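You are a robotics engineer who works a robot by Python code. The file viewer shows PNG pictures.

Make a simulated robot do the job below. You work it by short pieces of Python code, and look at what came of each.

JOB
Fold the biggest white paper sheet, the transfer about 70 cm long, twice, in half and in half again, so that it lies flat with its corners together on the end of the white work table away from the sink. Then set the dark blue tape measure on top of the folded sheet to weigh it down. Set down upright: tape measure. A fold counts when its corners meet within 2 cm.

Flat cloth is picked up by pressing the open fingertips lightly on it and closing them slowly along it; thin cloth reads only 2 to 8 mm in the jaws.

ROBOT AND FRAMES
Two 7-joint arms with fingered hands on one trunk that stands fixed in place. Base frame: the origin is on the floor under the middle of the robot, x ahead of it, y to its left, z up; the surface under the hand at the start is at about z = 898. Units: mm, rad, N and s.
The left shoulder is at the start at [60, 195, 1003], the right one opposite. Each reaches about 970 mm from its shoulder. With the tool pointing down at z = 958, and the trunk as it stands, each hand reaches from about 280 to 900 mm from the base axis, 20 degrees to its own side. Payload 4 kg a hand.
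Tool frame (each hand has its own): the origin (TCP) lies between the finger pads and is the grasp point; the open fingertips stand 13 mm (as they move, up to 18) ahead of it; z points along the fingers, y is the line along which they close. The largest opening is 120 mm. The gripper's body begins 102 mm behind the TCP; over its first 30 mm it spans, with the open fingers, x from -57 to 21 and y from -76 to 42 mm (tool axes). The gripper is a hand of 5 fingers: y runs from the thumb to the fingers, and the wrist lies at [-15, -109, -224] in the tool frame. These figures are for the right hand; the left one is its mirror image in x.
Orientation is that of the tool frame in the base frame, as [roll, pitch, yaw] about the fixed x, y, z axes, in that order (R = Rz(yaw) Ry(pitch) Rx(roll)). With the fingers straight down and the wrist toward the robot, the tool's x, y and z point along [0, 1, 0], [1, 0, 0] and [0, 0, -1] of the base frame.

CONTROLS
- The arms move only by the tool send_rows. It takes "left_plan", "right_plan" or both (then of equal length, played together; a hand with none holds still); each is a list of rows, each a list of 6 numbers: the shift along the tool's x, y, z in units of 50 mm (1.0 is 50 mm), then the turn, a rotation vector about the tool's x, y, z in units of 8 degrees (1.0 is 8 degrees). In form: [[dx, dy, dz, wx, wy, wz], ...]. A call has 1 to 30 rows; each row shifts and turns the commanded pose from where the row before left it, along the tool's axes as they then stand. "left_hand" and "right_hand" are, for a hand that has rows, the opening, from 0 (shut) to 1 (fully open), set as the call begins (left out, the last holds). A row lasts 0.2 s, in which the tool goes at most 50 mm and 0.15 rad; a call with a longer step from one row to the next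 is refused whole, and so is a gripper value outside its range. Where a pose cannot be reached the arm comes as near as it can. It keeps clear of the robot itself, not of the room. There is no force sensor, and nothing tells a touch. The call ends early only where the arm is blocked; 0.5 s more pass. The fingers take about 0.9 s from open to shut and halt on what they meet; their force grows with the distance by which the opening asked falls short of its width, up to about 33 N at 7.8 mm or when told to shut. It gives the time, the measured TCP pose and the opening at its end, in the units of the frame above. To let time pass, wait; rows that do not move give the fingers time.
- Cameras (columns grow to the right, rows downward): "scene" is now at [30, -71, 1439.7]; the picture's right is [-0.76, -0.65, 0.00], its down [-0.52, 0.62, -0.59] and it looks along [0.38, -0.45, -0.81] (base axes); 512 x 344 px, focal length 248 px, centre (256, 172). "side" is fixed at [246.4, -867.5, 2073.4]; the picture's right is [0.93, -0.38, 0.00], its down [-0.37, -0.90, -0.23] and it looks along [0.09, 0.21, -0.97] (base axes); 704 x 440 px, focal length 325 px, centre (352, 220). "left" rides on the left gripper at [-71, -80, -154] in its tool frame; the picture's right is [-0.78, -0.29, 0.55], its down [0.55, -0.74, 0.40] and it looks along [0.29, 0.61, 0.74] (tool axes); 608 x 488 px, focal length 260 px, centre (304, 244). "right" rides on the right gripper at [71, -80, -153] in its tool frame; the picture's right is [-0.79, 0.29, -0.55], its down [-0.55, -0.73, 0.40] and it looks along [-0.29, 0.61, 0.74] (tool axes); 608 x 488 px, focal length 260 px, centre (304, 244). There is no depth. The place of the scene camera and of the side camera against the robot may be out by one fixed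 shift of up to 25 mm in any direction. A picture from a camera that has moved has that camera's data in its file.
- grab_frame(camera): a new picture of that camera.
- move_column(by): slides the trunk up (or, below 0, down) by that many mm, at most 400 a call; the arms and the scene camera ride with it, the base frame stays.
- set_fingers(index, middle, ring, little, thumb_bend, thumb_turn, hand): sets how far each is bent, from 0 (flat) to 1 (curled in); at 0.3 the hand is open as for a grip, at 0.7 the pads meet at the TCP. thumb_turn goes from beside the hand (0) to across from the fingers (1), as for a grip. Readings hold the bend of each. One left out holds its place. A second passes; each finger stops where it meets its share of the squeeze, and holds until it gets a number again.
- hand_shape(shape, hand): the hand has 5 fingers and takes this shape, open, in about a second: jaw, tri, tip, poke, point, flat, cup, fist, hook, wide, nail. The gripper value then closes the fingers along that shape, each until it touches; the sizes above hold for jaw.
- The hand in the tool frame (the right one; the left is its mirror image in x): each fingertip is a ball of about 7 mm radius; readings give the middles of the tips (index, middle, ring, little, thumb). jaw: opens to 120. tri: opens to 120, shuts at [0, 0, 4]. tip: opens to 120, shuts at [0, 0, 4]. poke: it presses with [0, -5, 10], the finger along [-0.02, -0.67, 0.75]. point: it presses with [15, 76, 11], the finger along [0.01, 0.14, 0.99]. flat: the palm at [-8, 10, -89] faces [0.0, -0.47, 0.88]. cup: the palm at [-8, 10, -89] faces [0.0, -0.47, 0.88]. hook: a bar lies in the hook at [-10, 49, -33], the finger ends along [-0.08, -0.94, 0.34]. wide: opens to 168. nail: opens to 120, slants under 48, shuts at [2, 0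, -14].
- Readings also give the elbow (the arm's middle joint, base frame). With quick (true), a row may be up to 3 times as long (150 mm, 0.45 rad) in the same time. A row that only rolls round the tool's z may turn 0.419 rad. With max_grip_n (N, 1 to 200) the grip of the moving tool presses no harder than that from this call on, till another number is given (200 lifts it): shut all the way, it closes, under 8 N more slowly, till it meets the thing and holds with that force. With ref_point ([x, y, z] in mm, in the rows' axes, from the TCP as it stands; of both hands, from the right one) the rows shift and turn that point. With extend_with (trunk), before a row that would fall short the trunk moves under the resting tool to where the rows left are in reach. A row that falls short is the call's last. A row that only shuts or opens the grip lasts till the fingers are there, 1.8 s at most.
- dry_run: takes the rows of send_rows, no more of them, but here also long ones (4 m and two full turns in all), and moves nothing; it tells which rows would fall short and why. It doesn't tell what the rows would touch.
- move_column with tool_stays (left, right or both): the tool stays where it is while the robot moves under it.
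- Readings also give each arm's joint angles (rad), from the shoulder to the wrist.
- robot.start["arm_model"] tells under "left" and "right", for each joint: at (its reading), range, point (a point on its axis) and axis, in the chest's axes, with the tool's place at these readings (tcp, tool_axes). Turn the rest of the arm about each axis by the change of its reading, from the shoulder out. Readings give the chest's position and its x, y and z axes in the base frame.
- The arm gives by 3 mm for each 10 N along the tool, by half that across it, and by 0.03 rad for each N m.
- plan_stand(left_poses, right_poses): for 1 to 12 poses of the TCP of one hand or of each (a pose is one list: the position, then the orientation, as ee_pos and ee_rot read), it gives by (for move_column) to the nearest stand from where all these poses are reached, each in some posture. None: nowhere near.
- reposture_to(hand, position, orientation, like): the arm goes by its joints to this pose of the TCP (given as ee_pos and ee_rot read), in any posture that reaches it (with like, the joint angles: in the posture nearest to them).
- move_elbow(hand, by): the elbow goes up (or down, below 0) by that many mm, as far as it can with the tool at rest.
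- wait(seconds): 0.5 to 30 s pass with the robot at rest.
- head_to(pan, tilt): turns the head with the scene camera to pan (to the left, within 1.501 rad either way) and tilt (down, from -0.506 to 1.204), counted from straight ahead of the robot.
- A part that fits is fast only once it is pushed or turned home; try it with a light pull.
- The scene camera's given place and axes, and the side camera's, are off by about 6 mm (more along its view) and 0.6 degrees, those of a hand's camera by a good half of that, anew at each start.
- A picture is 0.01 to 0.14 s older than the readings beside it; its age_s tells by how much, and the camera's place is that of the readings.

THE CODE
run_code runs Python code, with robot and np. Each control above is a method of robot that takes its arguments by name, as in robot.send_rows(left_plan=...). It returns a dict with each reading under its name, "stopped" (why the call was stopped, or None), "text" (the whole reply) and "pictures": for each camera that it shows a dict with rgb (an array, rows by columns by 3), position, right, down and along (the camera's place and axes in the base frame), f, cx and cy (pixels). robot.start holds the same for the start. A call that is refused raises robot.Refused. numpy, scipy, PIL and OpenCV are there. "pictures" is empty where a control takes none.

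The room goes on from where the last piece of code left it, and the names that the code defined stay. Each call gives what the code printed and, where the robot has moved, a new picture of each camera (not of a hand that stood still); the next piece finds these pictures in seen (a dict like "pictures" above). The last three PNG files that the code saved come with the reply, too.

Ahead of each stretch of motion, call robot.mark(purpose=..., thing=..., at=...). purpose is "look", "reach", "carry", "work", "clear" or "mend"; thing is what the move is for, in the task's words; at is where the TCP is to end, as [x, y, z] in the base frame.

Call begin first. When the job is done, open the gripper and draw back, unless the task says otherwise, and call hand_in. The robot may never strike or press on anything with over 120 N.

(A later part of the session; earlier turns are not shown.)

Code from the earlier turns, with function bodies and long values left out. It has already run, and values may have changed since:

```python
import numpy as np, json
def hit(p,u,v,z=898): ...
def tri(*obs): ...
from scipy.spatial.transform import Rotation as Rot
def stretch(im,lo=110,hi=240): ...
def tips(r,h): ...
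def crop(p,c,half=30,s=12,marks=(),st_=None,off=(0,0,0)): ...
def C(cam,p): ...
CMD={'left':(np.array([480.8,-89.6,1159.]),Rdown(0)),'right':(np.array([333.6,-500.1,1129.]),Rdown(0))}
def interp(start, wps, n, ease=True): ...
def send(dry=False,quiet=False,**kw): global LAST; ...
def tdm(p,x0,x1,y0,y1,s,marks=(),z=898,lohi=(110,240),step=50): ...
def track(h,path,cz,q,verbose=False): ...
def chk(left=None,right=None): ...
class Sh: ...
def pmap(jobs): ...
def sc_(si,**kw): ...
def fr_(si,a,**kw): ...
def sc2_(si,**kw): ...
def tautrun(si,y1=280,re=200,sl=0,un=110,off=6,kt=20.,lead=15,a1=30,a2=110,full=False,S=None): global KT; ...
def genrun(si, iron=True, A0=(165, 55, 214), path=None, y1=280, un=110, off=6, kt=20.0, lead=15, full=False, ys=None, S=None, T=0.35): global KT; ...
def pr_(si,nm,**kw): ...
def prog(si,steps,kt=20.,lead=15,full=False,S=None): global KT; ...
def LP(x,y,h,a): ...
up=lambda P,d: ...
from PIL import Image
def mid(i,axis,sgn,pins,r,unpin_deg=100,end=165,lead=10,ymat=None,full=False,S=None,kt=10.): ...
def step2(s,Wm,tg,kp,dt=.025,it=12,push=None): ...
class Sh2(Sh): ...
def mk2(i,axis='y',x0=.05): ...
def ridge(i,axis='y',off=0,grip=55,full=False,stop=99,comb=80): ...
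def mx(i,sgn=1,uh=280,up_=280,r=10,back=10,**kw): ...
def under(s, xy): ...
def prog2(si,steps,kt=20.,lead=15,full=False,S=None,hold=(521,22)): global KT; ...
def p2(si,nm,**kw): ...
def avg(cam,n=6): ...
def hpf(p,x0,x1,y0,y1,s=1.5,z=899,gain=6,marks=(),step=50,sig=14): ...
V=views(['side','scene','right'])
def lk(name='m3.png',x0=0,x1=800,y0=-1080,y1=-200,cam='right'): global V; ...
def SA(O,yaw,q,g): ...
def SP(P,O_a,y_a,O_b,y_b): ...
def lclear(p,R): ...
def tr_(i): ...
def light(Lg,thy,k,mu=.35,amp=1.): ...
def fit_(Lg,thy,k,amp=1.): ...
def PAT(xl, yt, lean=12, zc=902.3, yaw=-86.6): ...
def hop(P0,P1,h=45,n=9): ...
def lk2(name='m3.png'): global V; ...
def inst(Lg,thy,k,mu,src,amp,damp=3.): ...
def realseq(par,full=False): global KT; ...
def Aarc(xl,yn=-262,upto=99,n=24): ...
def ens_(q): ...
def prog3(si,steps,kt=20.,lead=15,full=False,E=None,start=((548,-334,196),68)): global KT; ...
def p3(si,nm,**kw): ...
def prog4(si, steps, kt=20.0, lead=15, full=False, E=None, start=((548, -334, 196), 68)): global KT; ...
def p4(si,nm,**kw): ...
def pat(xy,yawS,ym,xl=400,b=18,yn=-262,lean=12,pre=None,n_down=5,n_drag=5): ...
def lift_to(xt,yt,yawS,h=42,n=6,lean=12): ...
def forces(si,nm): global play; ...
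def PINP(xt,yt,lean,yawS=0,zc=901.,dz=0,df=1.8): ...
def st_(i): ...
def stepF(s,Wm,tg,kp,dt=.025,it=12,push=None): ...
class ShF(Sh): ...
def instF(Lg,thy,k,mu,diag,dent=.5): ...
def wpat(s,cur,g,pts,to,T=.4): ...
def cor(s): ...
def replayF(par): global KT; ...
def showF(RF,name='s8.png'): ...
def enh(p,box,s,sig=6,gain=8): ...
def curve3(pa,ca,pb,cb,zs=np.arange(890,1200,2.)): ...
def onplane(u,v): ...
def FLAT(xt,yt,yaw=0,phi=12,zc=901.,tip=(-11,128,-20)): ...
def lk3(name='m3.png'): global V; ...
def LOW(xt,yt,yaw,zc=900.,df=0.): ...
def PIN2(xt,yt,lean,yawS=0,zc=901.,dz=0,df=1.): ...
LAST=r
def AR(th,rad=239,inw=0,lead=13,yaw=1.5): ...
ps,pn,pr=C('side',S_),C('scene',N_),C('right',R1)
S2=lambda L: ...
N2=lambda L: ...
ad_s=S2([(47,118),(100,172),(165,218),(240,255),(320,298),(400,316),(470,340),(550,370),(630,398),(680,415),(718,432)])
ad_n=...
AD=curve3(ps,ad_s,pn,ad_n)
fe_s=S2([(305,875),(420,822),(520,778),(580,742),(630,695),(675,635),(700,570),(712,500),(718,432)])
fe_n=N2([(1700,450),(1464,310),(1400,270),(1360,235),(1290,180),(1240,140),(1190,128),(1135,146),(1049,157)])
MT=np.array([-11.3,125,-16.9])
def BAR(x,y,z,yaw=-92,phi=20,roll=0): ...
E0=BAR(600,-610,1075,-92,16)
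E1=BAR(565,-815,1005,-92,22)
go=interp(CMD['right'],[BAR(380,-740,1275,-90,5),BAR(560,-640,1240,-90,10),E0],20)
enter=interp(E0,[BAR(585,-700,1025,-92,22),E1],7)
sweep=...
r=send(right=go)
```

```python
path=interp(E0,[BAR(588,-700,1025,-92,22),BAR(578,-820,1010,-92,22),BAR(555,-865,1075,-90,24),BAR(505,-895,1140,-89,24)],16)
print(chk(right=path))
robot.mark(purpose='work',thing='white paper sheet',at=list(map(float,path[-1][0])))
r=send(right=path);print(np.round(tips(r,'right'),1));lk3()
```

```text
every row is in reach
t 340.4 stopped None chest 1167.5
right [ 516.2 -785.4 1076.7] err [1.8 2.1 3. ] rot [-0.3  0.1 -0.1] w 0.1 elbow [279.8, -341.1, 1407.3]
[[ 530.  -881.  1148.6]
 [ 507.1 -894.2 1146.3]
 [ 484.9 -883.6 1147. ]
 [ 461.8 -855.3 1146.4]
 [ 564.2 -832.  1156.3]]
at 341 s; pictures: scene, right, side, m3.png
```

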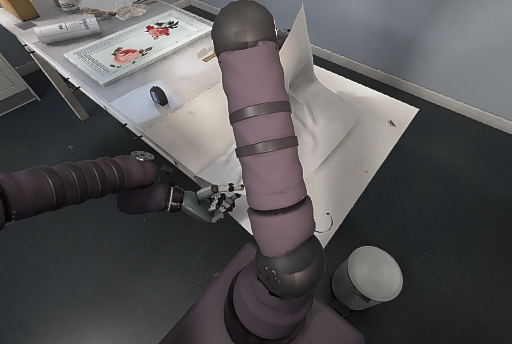

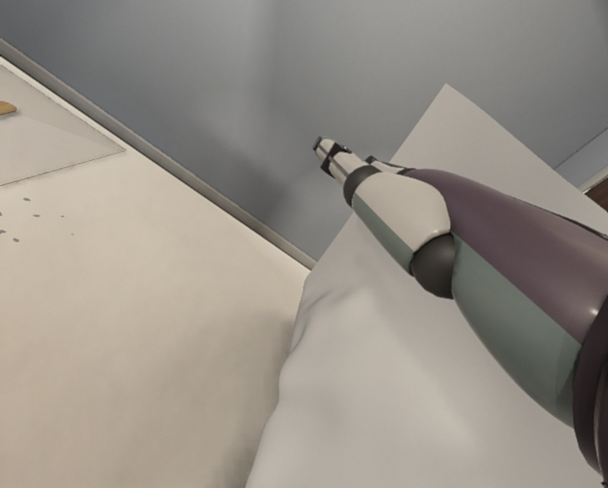

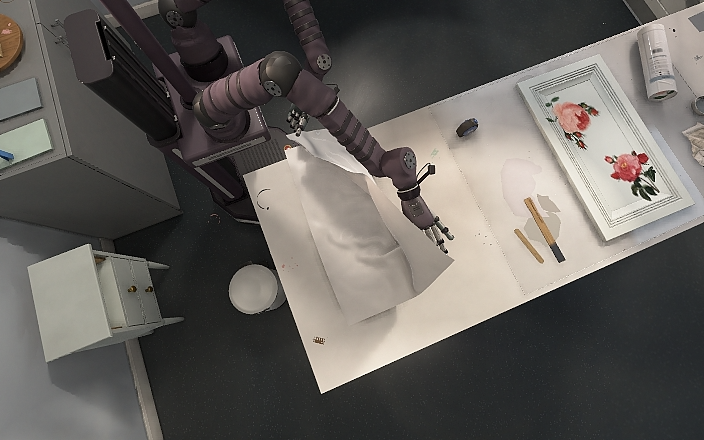

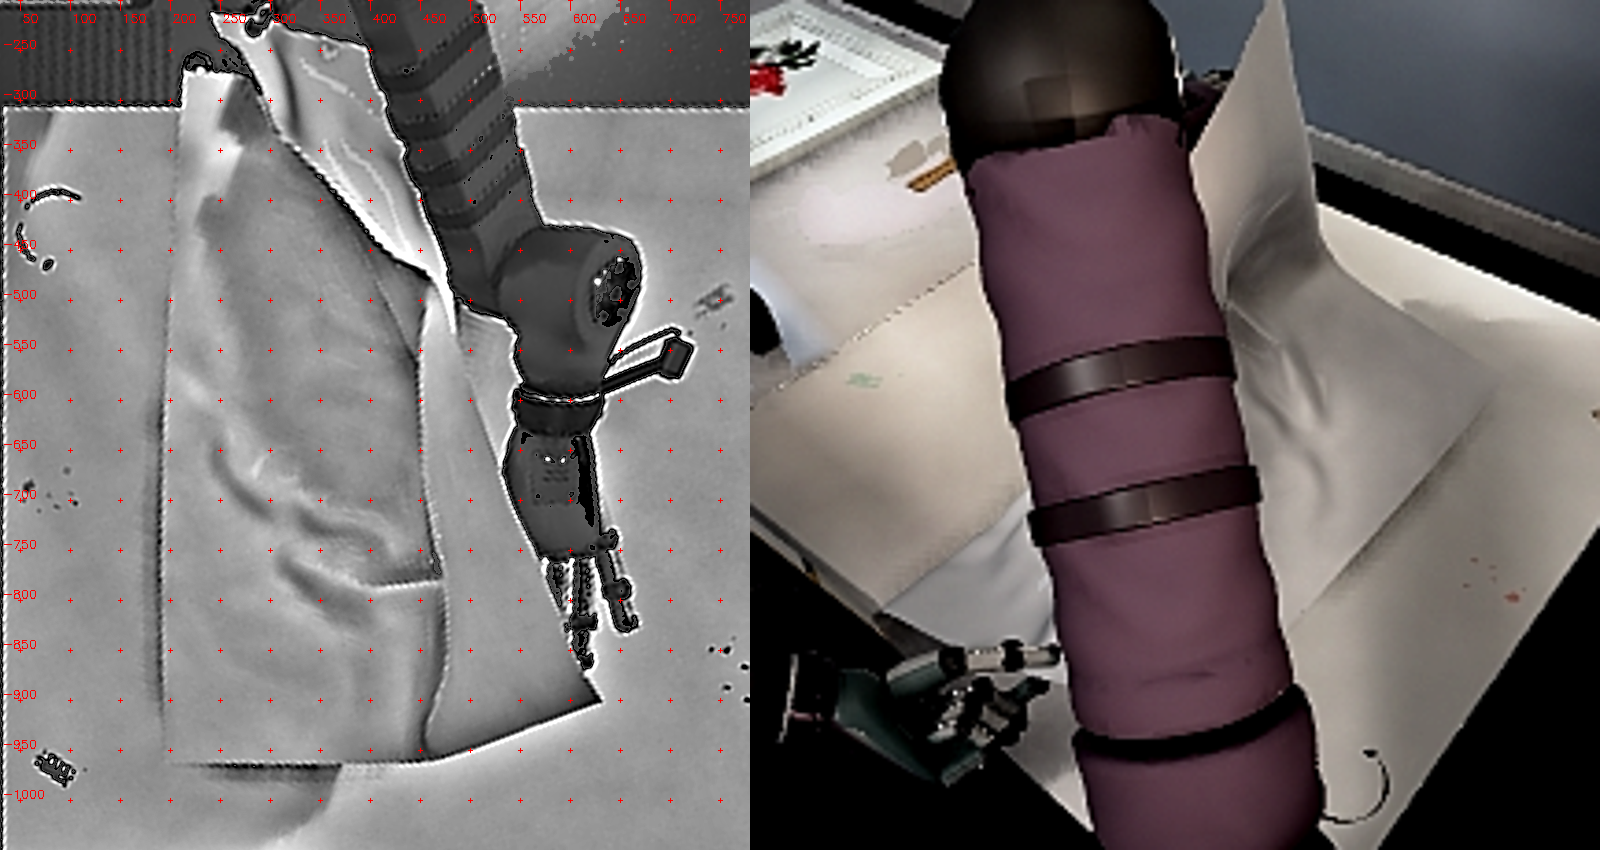

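```python
Rm=interp(CMD['right'],[BAR(440,-905,1140,-88,24),BAR(372,-900,1105,-88,22),BAR(325,-890,1050,-88,20)],11)
Lm=interp(CMD['left'],[LP(254,-295,75,14)],11);print(min(lclear(*p) for p in Lm),chk(left=Lm,right=Rm))
robot.mark(purpose='work',thing='white paper sheet',at=list(map(float,Rm[-1][0])))
r=send(left=Lm,right=Rm);print(np.round(tips(r,'right'),1));lk3()
```

```text
86 every row is in reach
t 343.5 stopped None chest 1167.8
left [ 254.6 -292.2  970.8] err [-1.3 -1.1  0.3] rot [ 0.2  0.1 -0.2] w 0.1 elbow [371.4, 131.8, 1320.1]
right [ 334.3 -775.2  995.8] err [1.9 2.8 4.4] rot [-0.4 -0.2 -0.3] w 0.1 elbow [173.0, -390.2, 1442.4]
[[ 350.3 -875.2 1060.9]
 [ 327.6 -888.6 1057.9]
 [ 305.2 -878.5 1059.5]
 [ 281.7 -850.6 1061. ]
 [ 383.8 -826.2 1071.7]]
at 344 s; pictures: scene, right, left, side, m3.png
```

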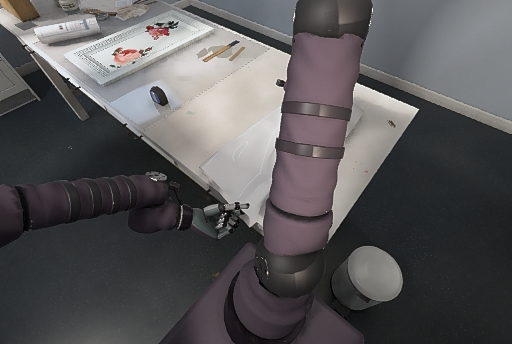

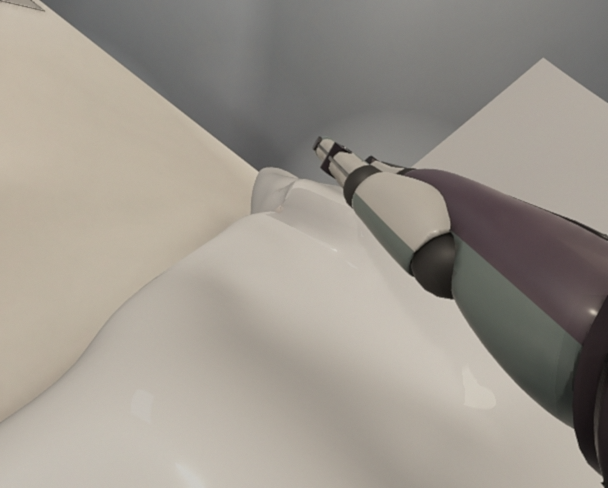

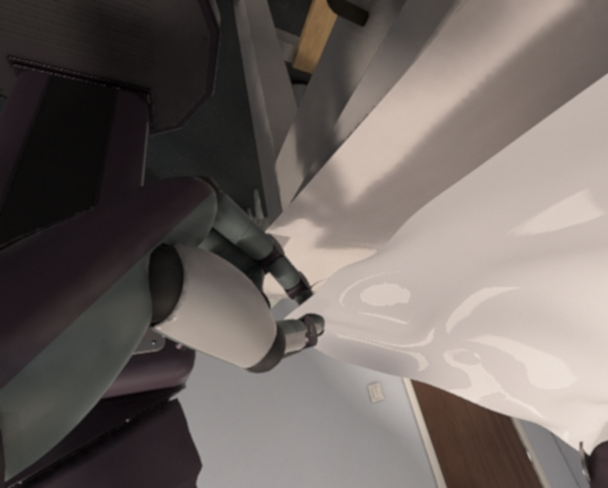

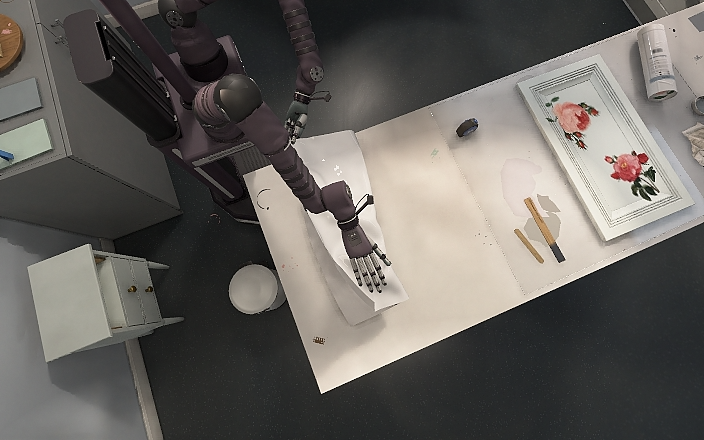

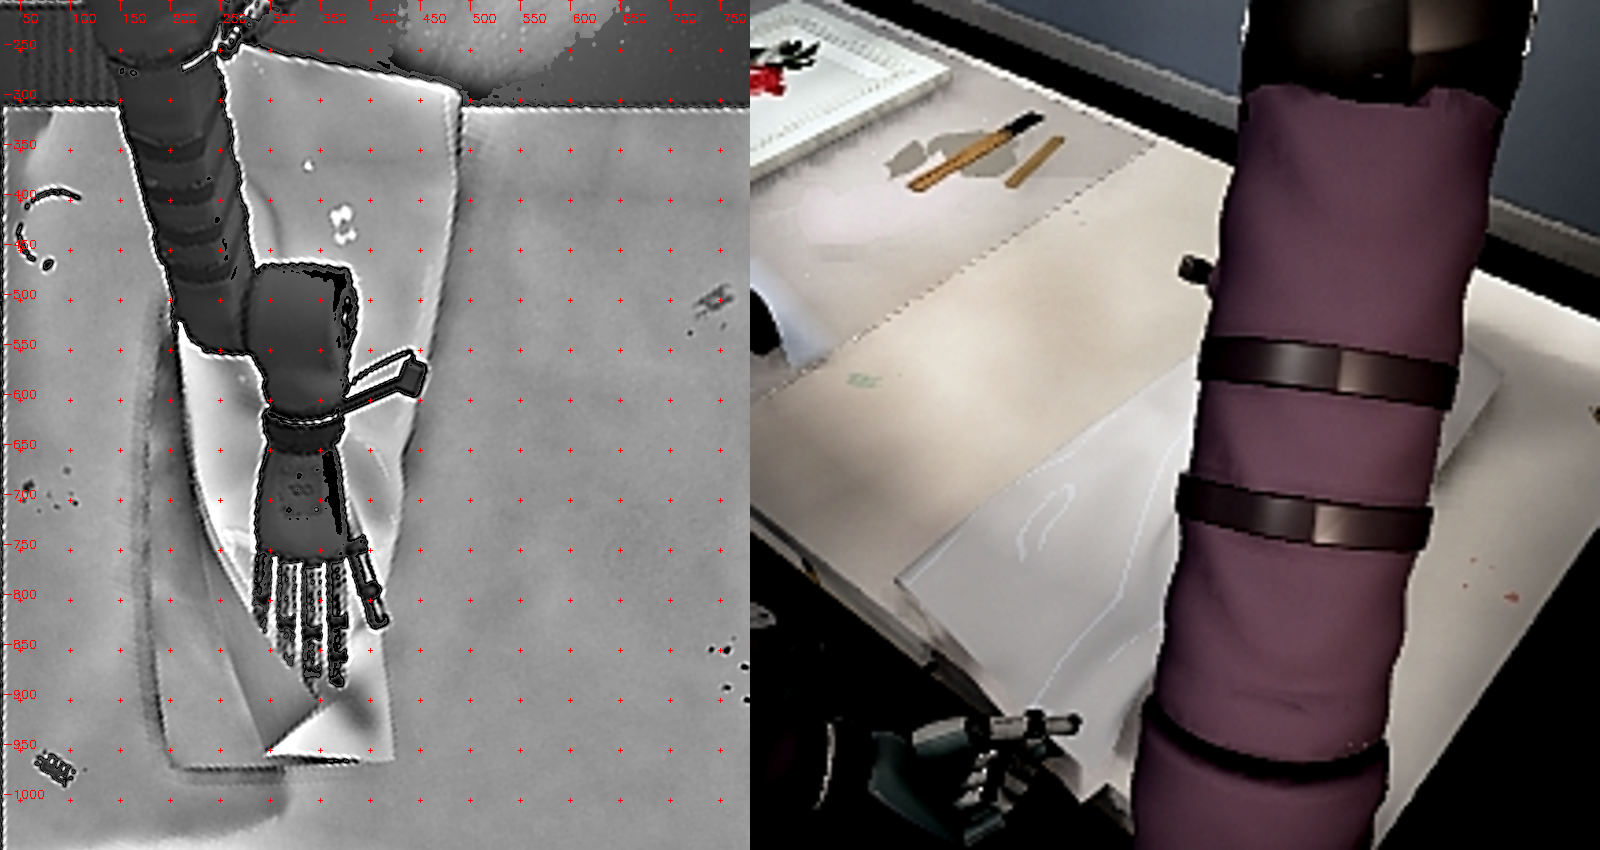

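```python
S_=avg('side',8);R1=avg('right',4);L_=avg('left',2);ps,pr=C('side',S_),C('right',R1)
a=crop(ps,(365,255),80,6,st_=(110,240));b=np.array(Image.fromarray(stretch(R1['rgb'],90,230)).crop((100,20,608,420)).resize((1219,960),Image.BICUBIC))
Image.fromarray(np.hstack([a,b])).save('m10.png')
print('D',tri((ps,383,299),(pr,544,58)))
```

```text
D (array([ 302.9, -905.9, 1211.5]), [array([-4.3,  0.1]), array([ -9.3, -11.2])])
at 346 s; pictures: none, as the robot has not moved
```

```python
Image.fromarray(np.hstack([a,b])).resize((1900,837)).save('m12.png')
```

```text
at 346 s; pictures: m12.png
```

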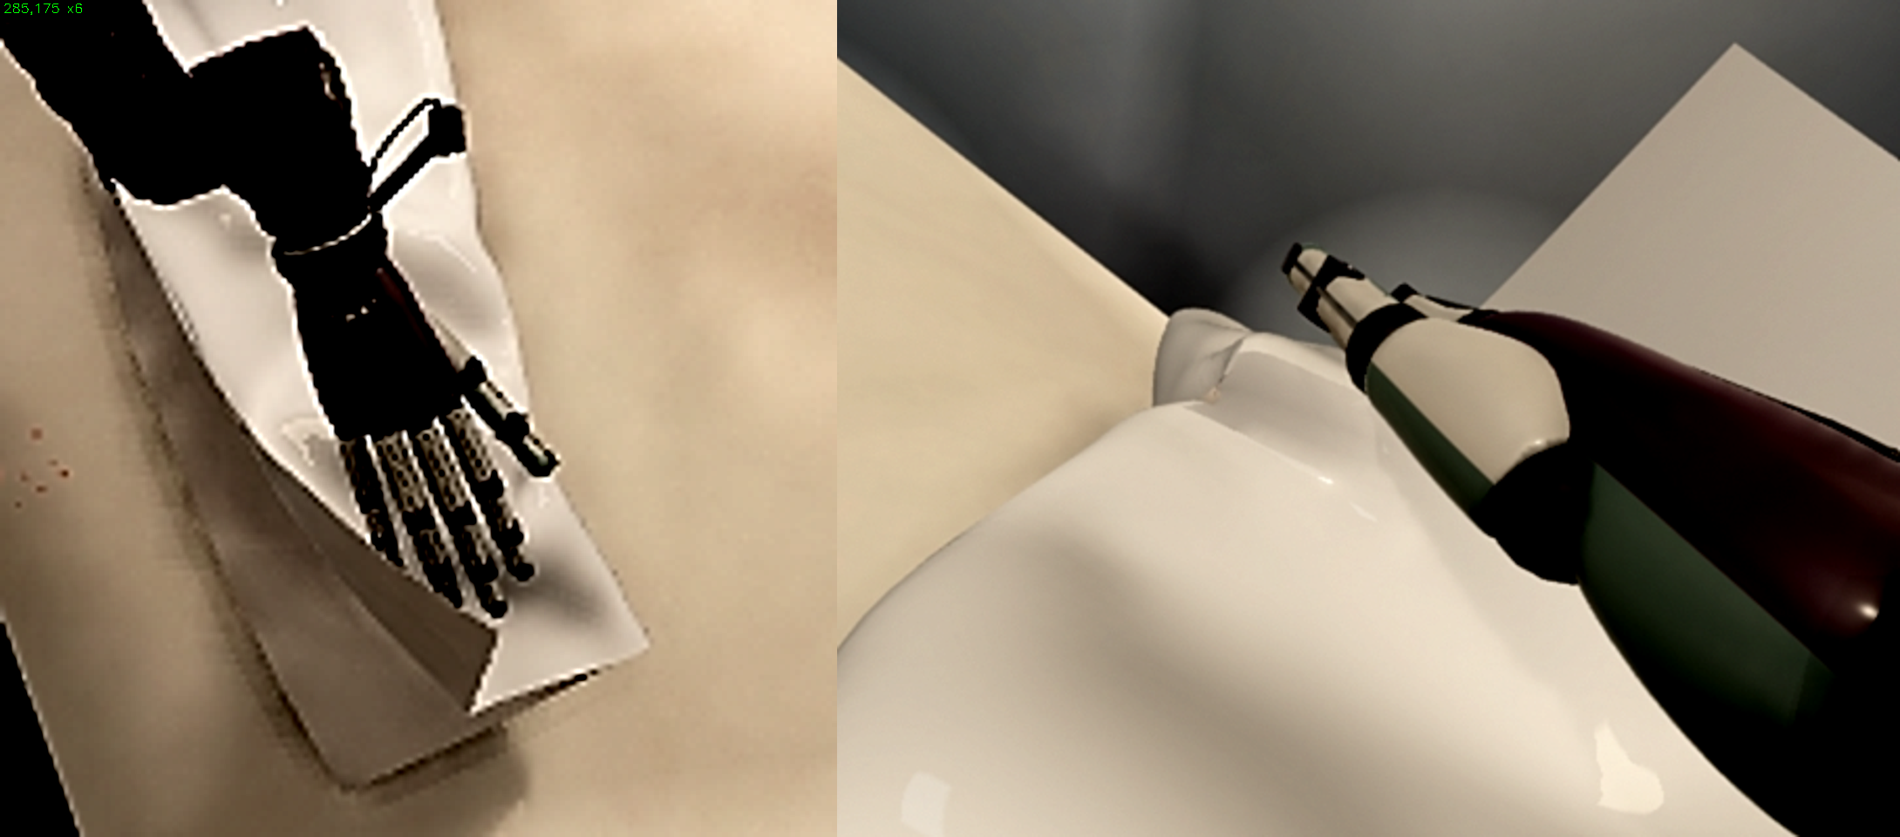

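```python
Rm=interp(CMD['right'],[BAR(358,-888,1000,-88,19),BAR(385,-885,945,-88,18)],8)
Lm=interp(CMD['left'],[LP(248,-295,40,12)],8);print(min(lclear(*p) for p in Lm),chk(left=Lm,right=Rm))
robot.mark(purpose='work',thing='white paper sheet',at=list(map(float,Rm[-1][0])))
r=send(left=Lm,right=Rm);print(np.round(tips(r,'right'),1))
def lk4(name='m3.png',box=(30,600,-1050,-200)):
    global V;V={c:avg(c,3) for c in('side','scene','right')}
    a=tdm(C('side',V['side']),*box,1.1,z=899,step=50,lohi=(110,240));h=a.shape[0]
    b=np.array(Image.fromarray(stretch(V['right']['rgb'],70,235)).resize((int(h*608/488),h),Image.BICUBIC))
    Image.fromarray(np.hstack([a,b])).save(name)
lk4()
```

```text
80 every row is in reach
t 348.2 stopped None chest 1167.5
left [ 248.7 -292.   937.2] err [-1.3 -0.9  1.7] rot [ 0.2  0.1 -0.2] w 0.1 elbow [382.1, 124.8, 1299.4]
right [ 392.4 -771.   893.4] err [0.1 0.  3.1] rot [-0.4 -0.1  0.1] w 0.1 elbow [217.3, -439.2, 1367.9]
[[ 407.6 -873.4  954.9]
 [ 384.9 -887.7  952.9]
 [ 362.5 -876.4  953.3]
 [ 337.4 -848.5  960.4]
 [ 440.2 -825.   968. ]]
at 349 s; pictures: scene, right, left, side, m3.png
```

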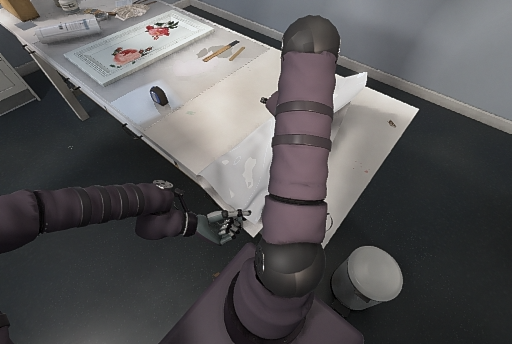

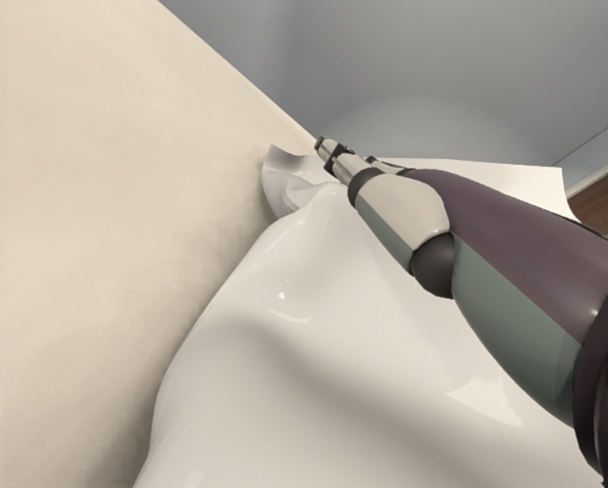

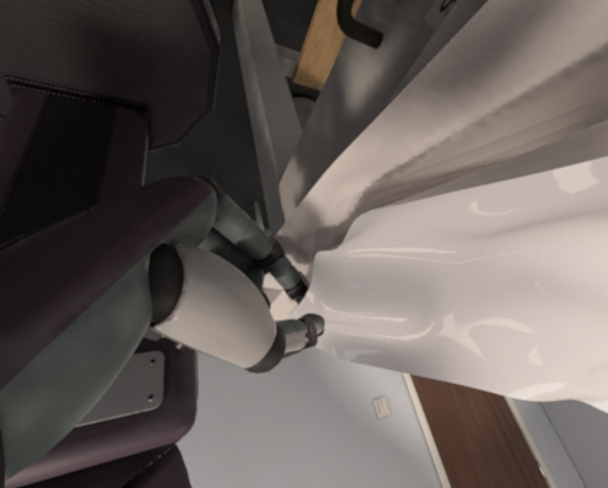

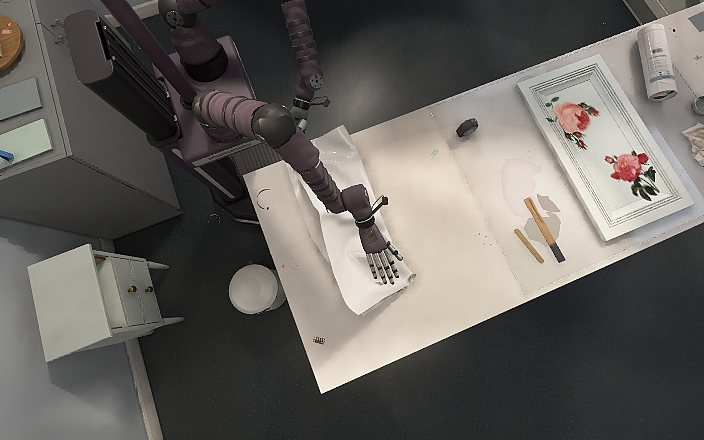

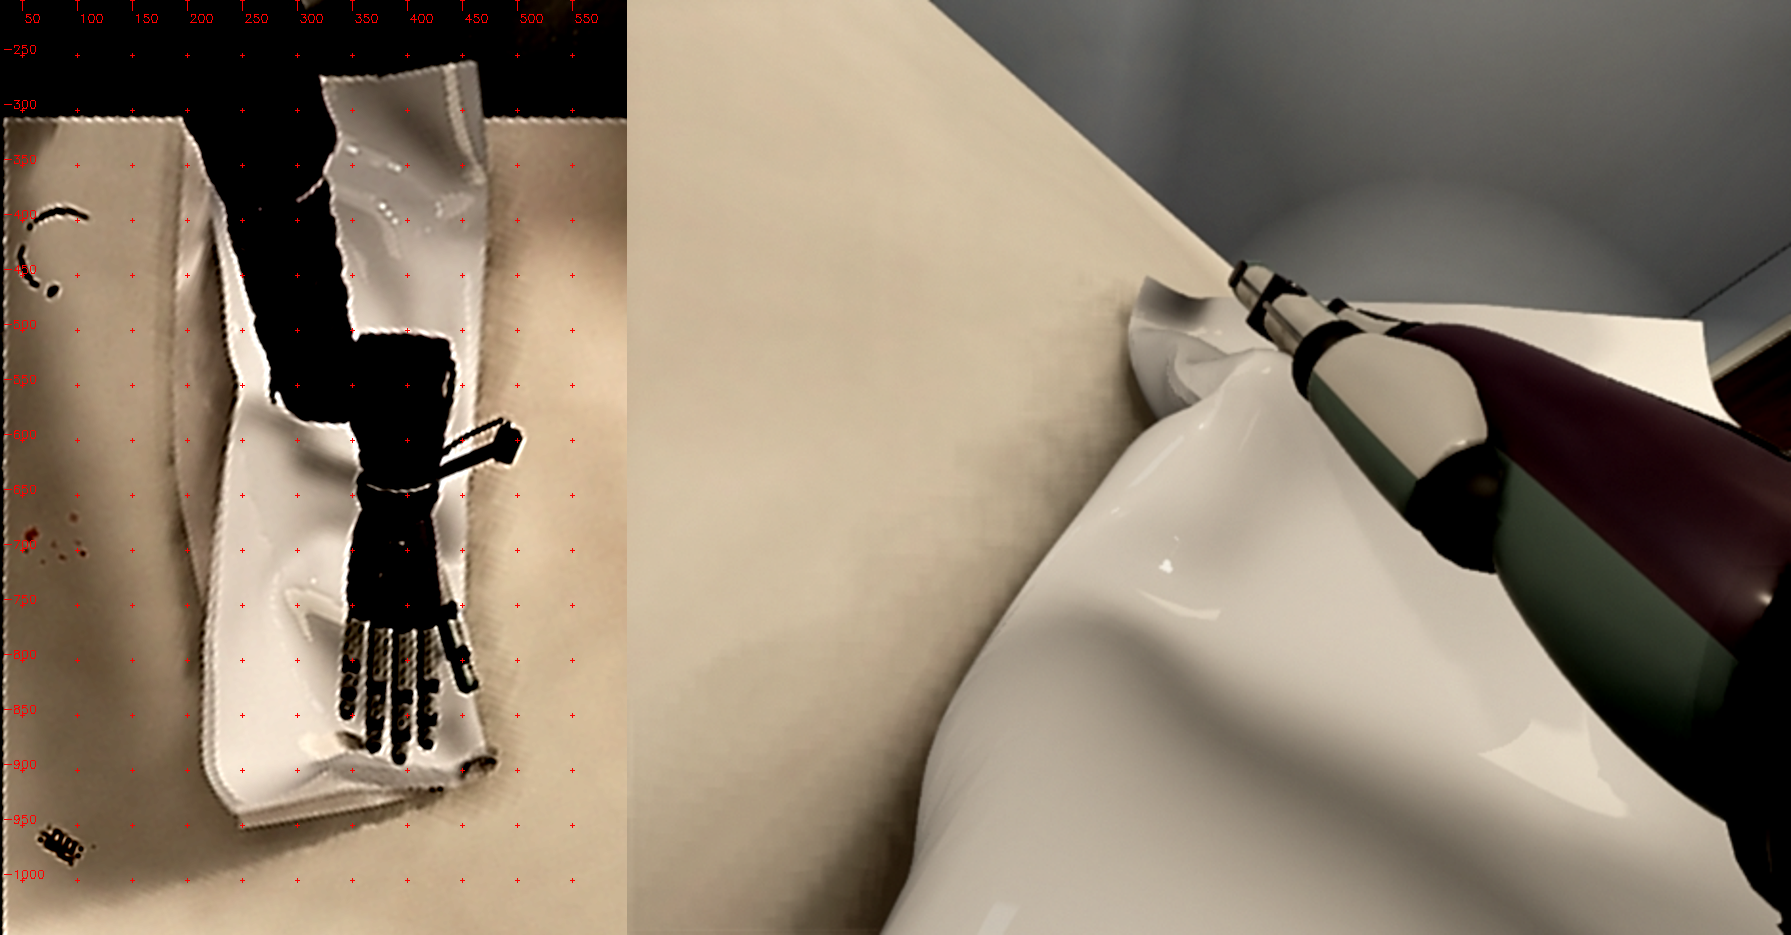

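```python
S_=avg('side',8);N_=avg('scene',8);R1=avg('right',4);ps,pn,pr=C('side',S_),C('scene',N_),C('right',R1)
a=crop(ps,(365,255),70,6,st_=(110,240));b=crop(pn,(290,150),105,4,st_=(70,230))
Image.fromarray(np.hstack([a,b])).save('m13.png')
print('D',tri((ps,357,311),(pr,562,168)),tri((ps,357,311),(pn,366,73)));print('F',tri((ps,414,276),(pr,272,144)))
```

```text
D (array([ 243.3, -920.6, 1076.6]), [array([1.1, 0.3]), array([2.8, 2.6])]) (array([ 239.8, -918.5, 1081.1]), [array([-0.2,  0.2]), array([-0.2, -0.1])])
F (array([ 472.6, -894.5,  921. ]), [array([ 1.1, -0.5]), array([2.9, 3.5])])
at 349 s; pictures: m13.png
```

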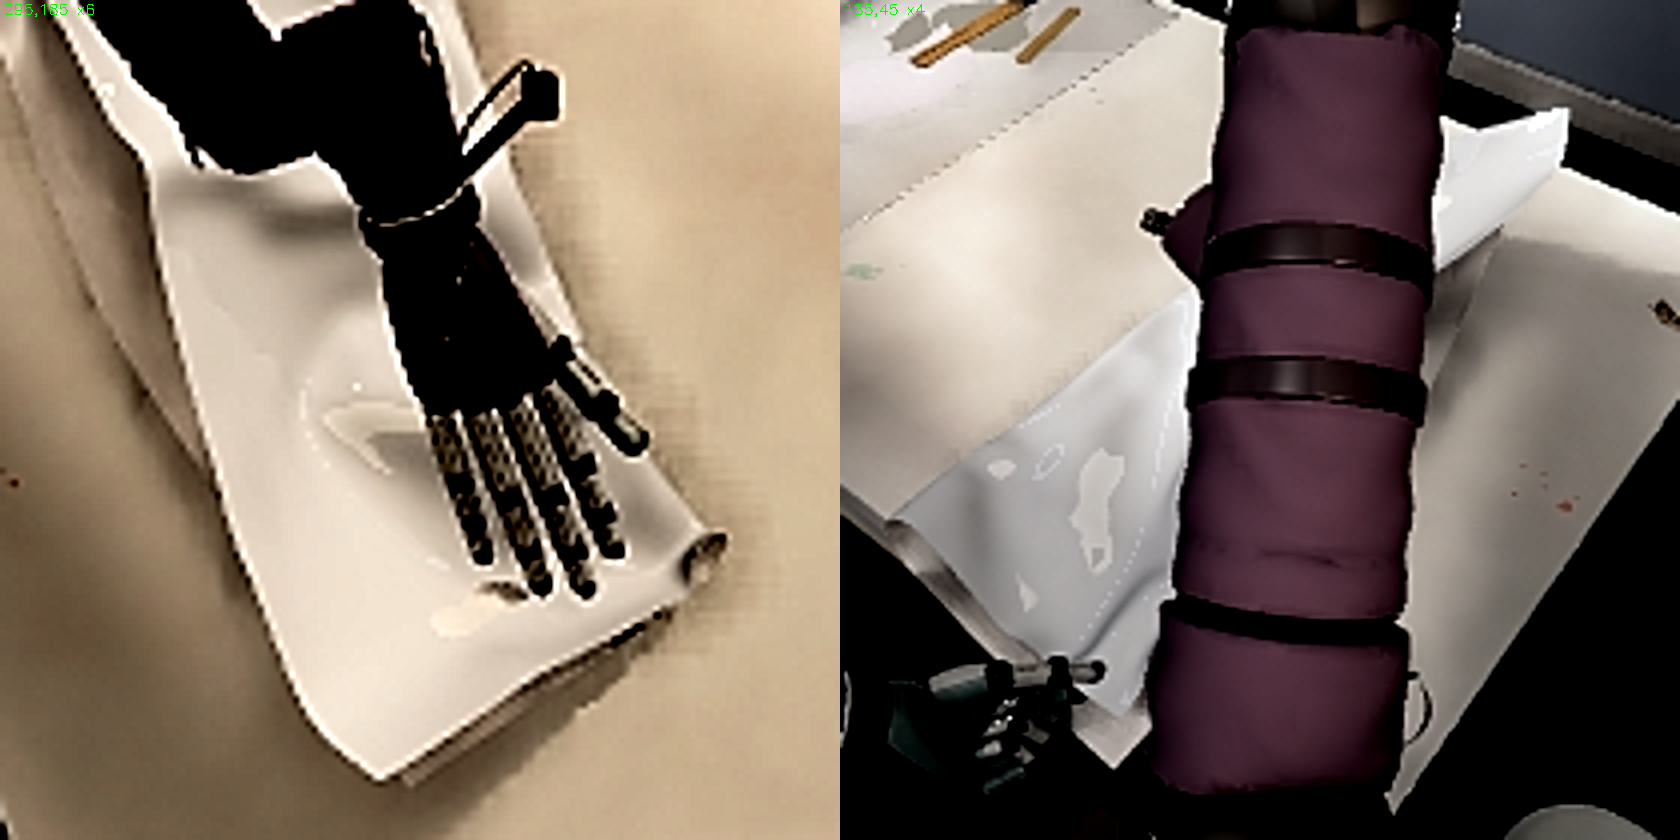

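```python
V={c:avg(c,3) for c in('side','scene','right','left')}
a=np.array(Image.fromarray(stretch(V['side']['rgb'],100,250)).crop((250,60,530,360)).resize((980,1050),Image.BICUBIC))
Image.fromarray(a).save('n1.png')
b=np.array(Image.fromarray(stretch(V['scene']['rgb'],50,250)).crop((100,0,420,280)).resize((1120,980),Image.BICUBIC))
Image.fromarray(b).save('n2.png')
Image.fromarray(np.hstack([stretch(V['left']['rgb'],40,250),stretch(V['right']['rgb'],40,250)])).save('n3.png')
```

```text
at 349 s; pictures: n1.png, n2.png, n3.png
```

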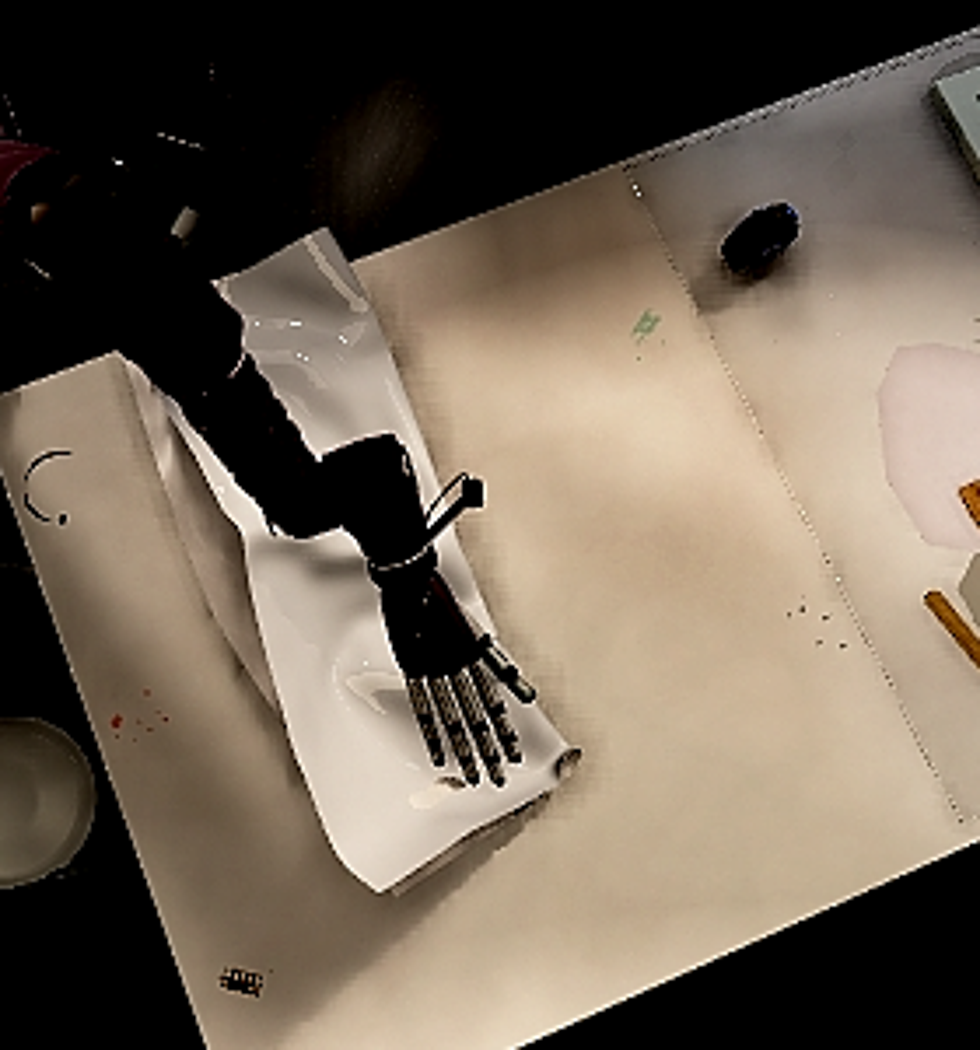

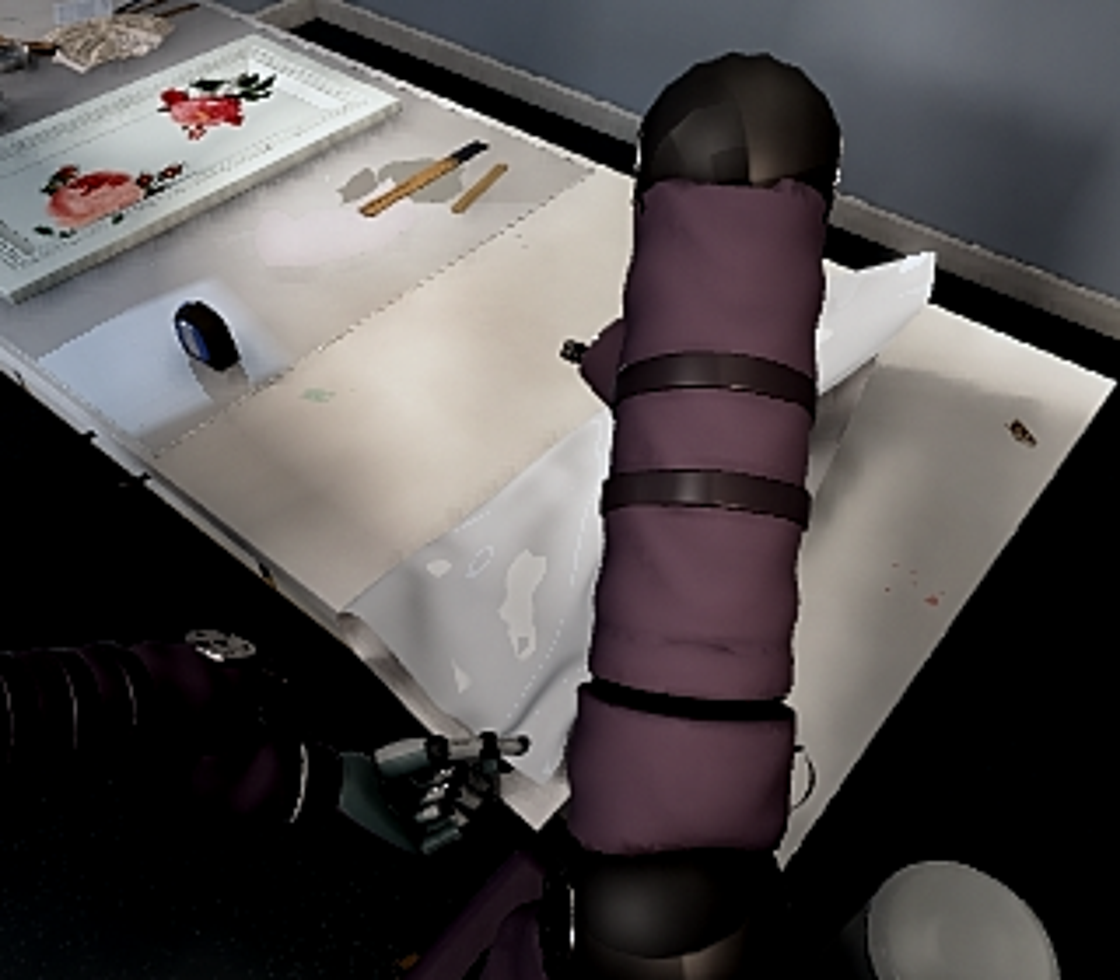

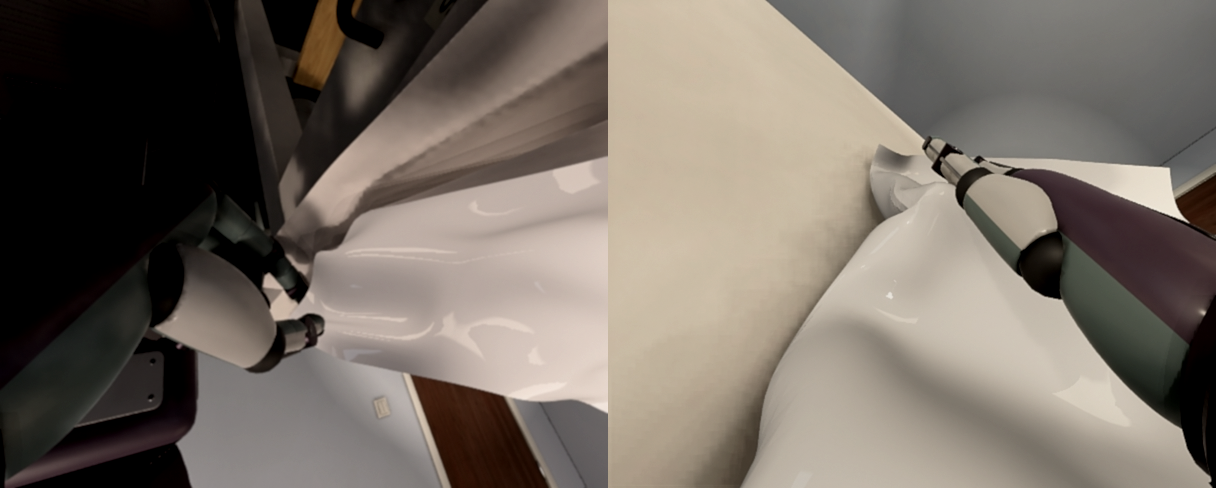

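```python
w=[BAR(388,-878,965,-88,18),BAR(395,-860,995,-88,18)]
Rr=interp(CMD['right'],w,5)
print(chk(right=Rr))
robot.mark(purpose='work',thing='white paper sheet, first fold',at=[float(v) for v in Rr[-1][0]])
r=send(right=Rr)
def lk5(n='n1.png',cam='right'):
    global V
    V={c:avg(c,2) for c in('side','scene','right')}
    a=np.array(Image.fromarray(stretch(V['side']['rgb'],100,250)).crop((260,90,490,360)).resize((690,810),Image.BICUBIC))
    b=np.array(Image.fromarray(stretch(V['scene']['rgb'],50,250)).crop((170,30,420,260)).resize((440,405),Image.BICUBIC))
    c=np.array(Image.fromarray(stretch(V['right']['rgb'],60,240)).resize((505,405),Image.BICUBIC))
    b=np.hstack([b,np.zeros((405,65,3),np.uint8)])
    Image.fromarray(np.hstack([a,np.vstack([b,c])])).save(n)
lk5('n4.png')
```

```text
every row is in reach
t 350.6 stopped None chest 1167.5
right [ 402.7 -744.6  942.5] err [0.4 1.4 2.2] rot [-0.1 -0.3 -0.1] w 0.1 elbow [203.9, -413.8, 1404.5]
at 351 s; pictures: scene, right, side, n4.png
```

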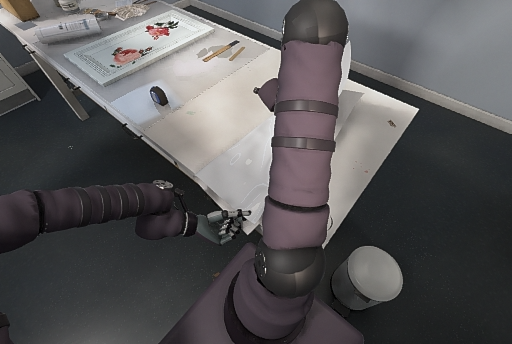

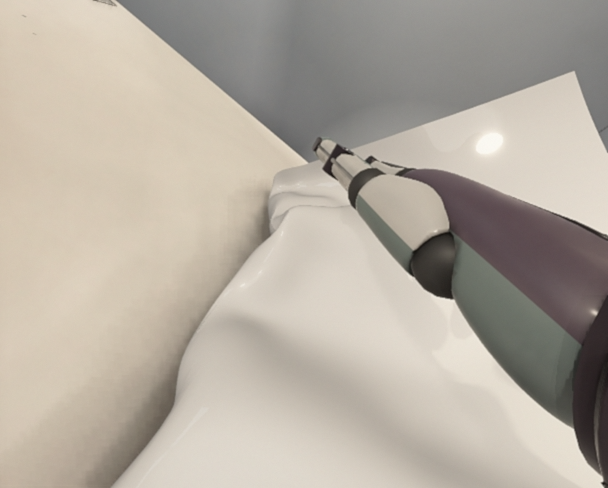

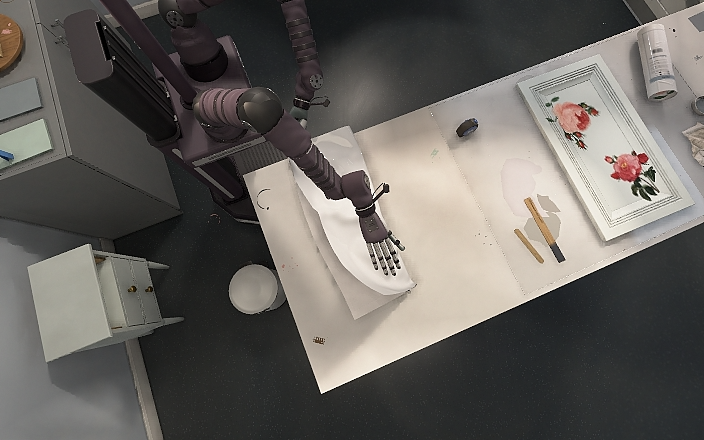

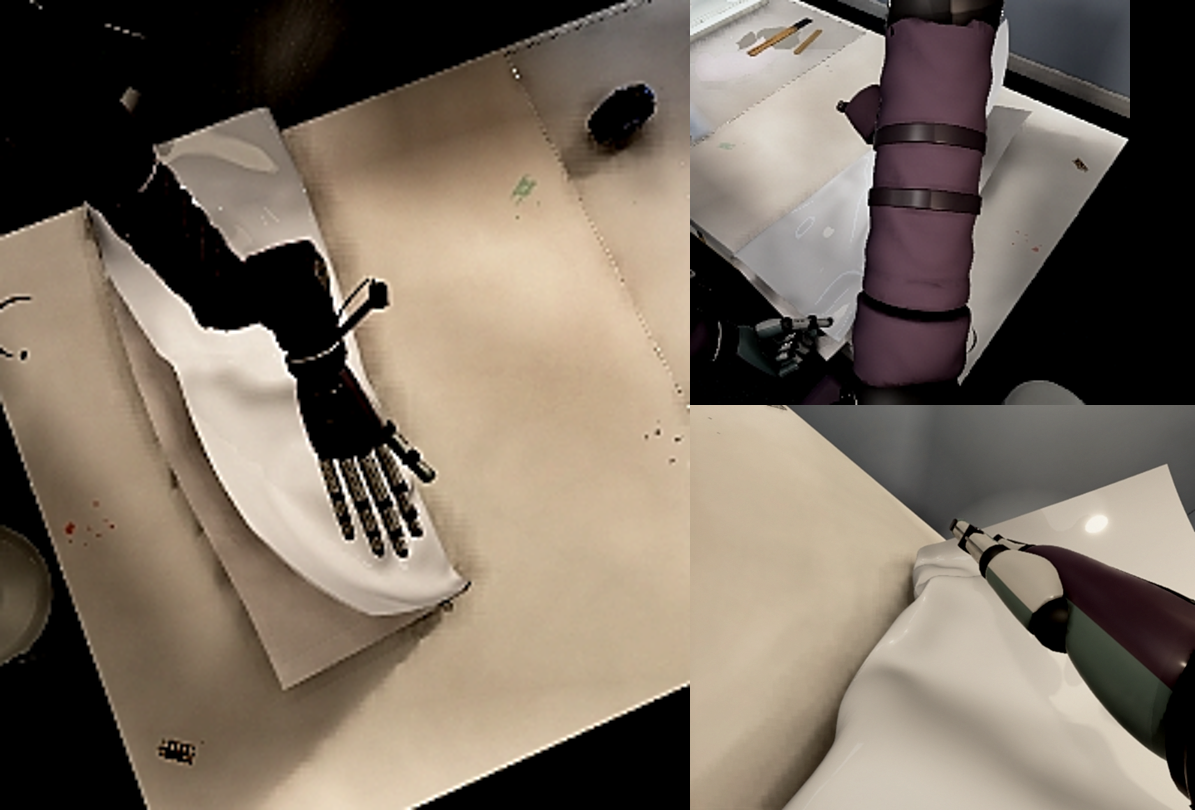

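```python
V={c:avg(c,4) for c in('side','scene','right')}
S=C('side',V['side']);Rc=C('right',V['right'])
a=tdm(S,100,600,-1050,-220,1.25,z=899,step=50,lohi=(110,245))
b=crop(V['right'],(300,200),half=65,s=8,st_=(80,225))
h=max(a.shape[0],b.shape[0])
pad=lambda im:np.vstack([im,np.zeros((h-im.shape[0],im.shape[1],3),np.uint8)])
Image.fromarray(np.hstack([pad(a),pad(b)])).save('n5.png')
c=crop(V['side'],(400,280),half=30,s=16,st_=(100,245))
Image.fromarray(c).save('n6.png')
print(tips(LAST,'right'))
print(tri((S,260+375/3,90+614/3),(Rc,574,71)))
print(tri((S,260+468/3,90+583/3),(Rc,273,176)))
print(hit(S,260+284/3,90+689/3,899))
```

```text
[[ 418.6 -847.2 1003.6]
 [ 395.8 -861.5 1001.6]
 [ 373.4 -850.3 1002.1]
 [ 350.  -823.1 1009.8]
 [ 451.1 -798.8 1016.6]]
(array([ 326. , -903.5, 1170. ]), [array([-0., -0.]), array([-0.2, -0.1])])
(array([ 466. , -923.2,  919.7]), [array([ 0.8, -0.3]), array([1.6, 1.8])])
[ 222.1 -951.1  899. ]
at 351 s; pictures: n5.png, n6.png
```

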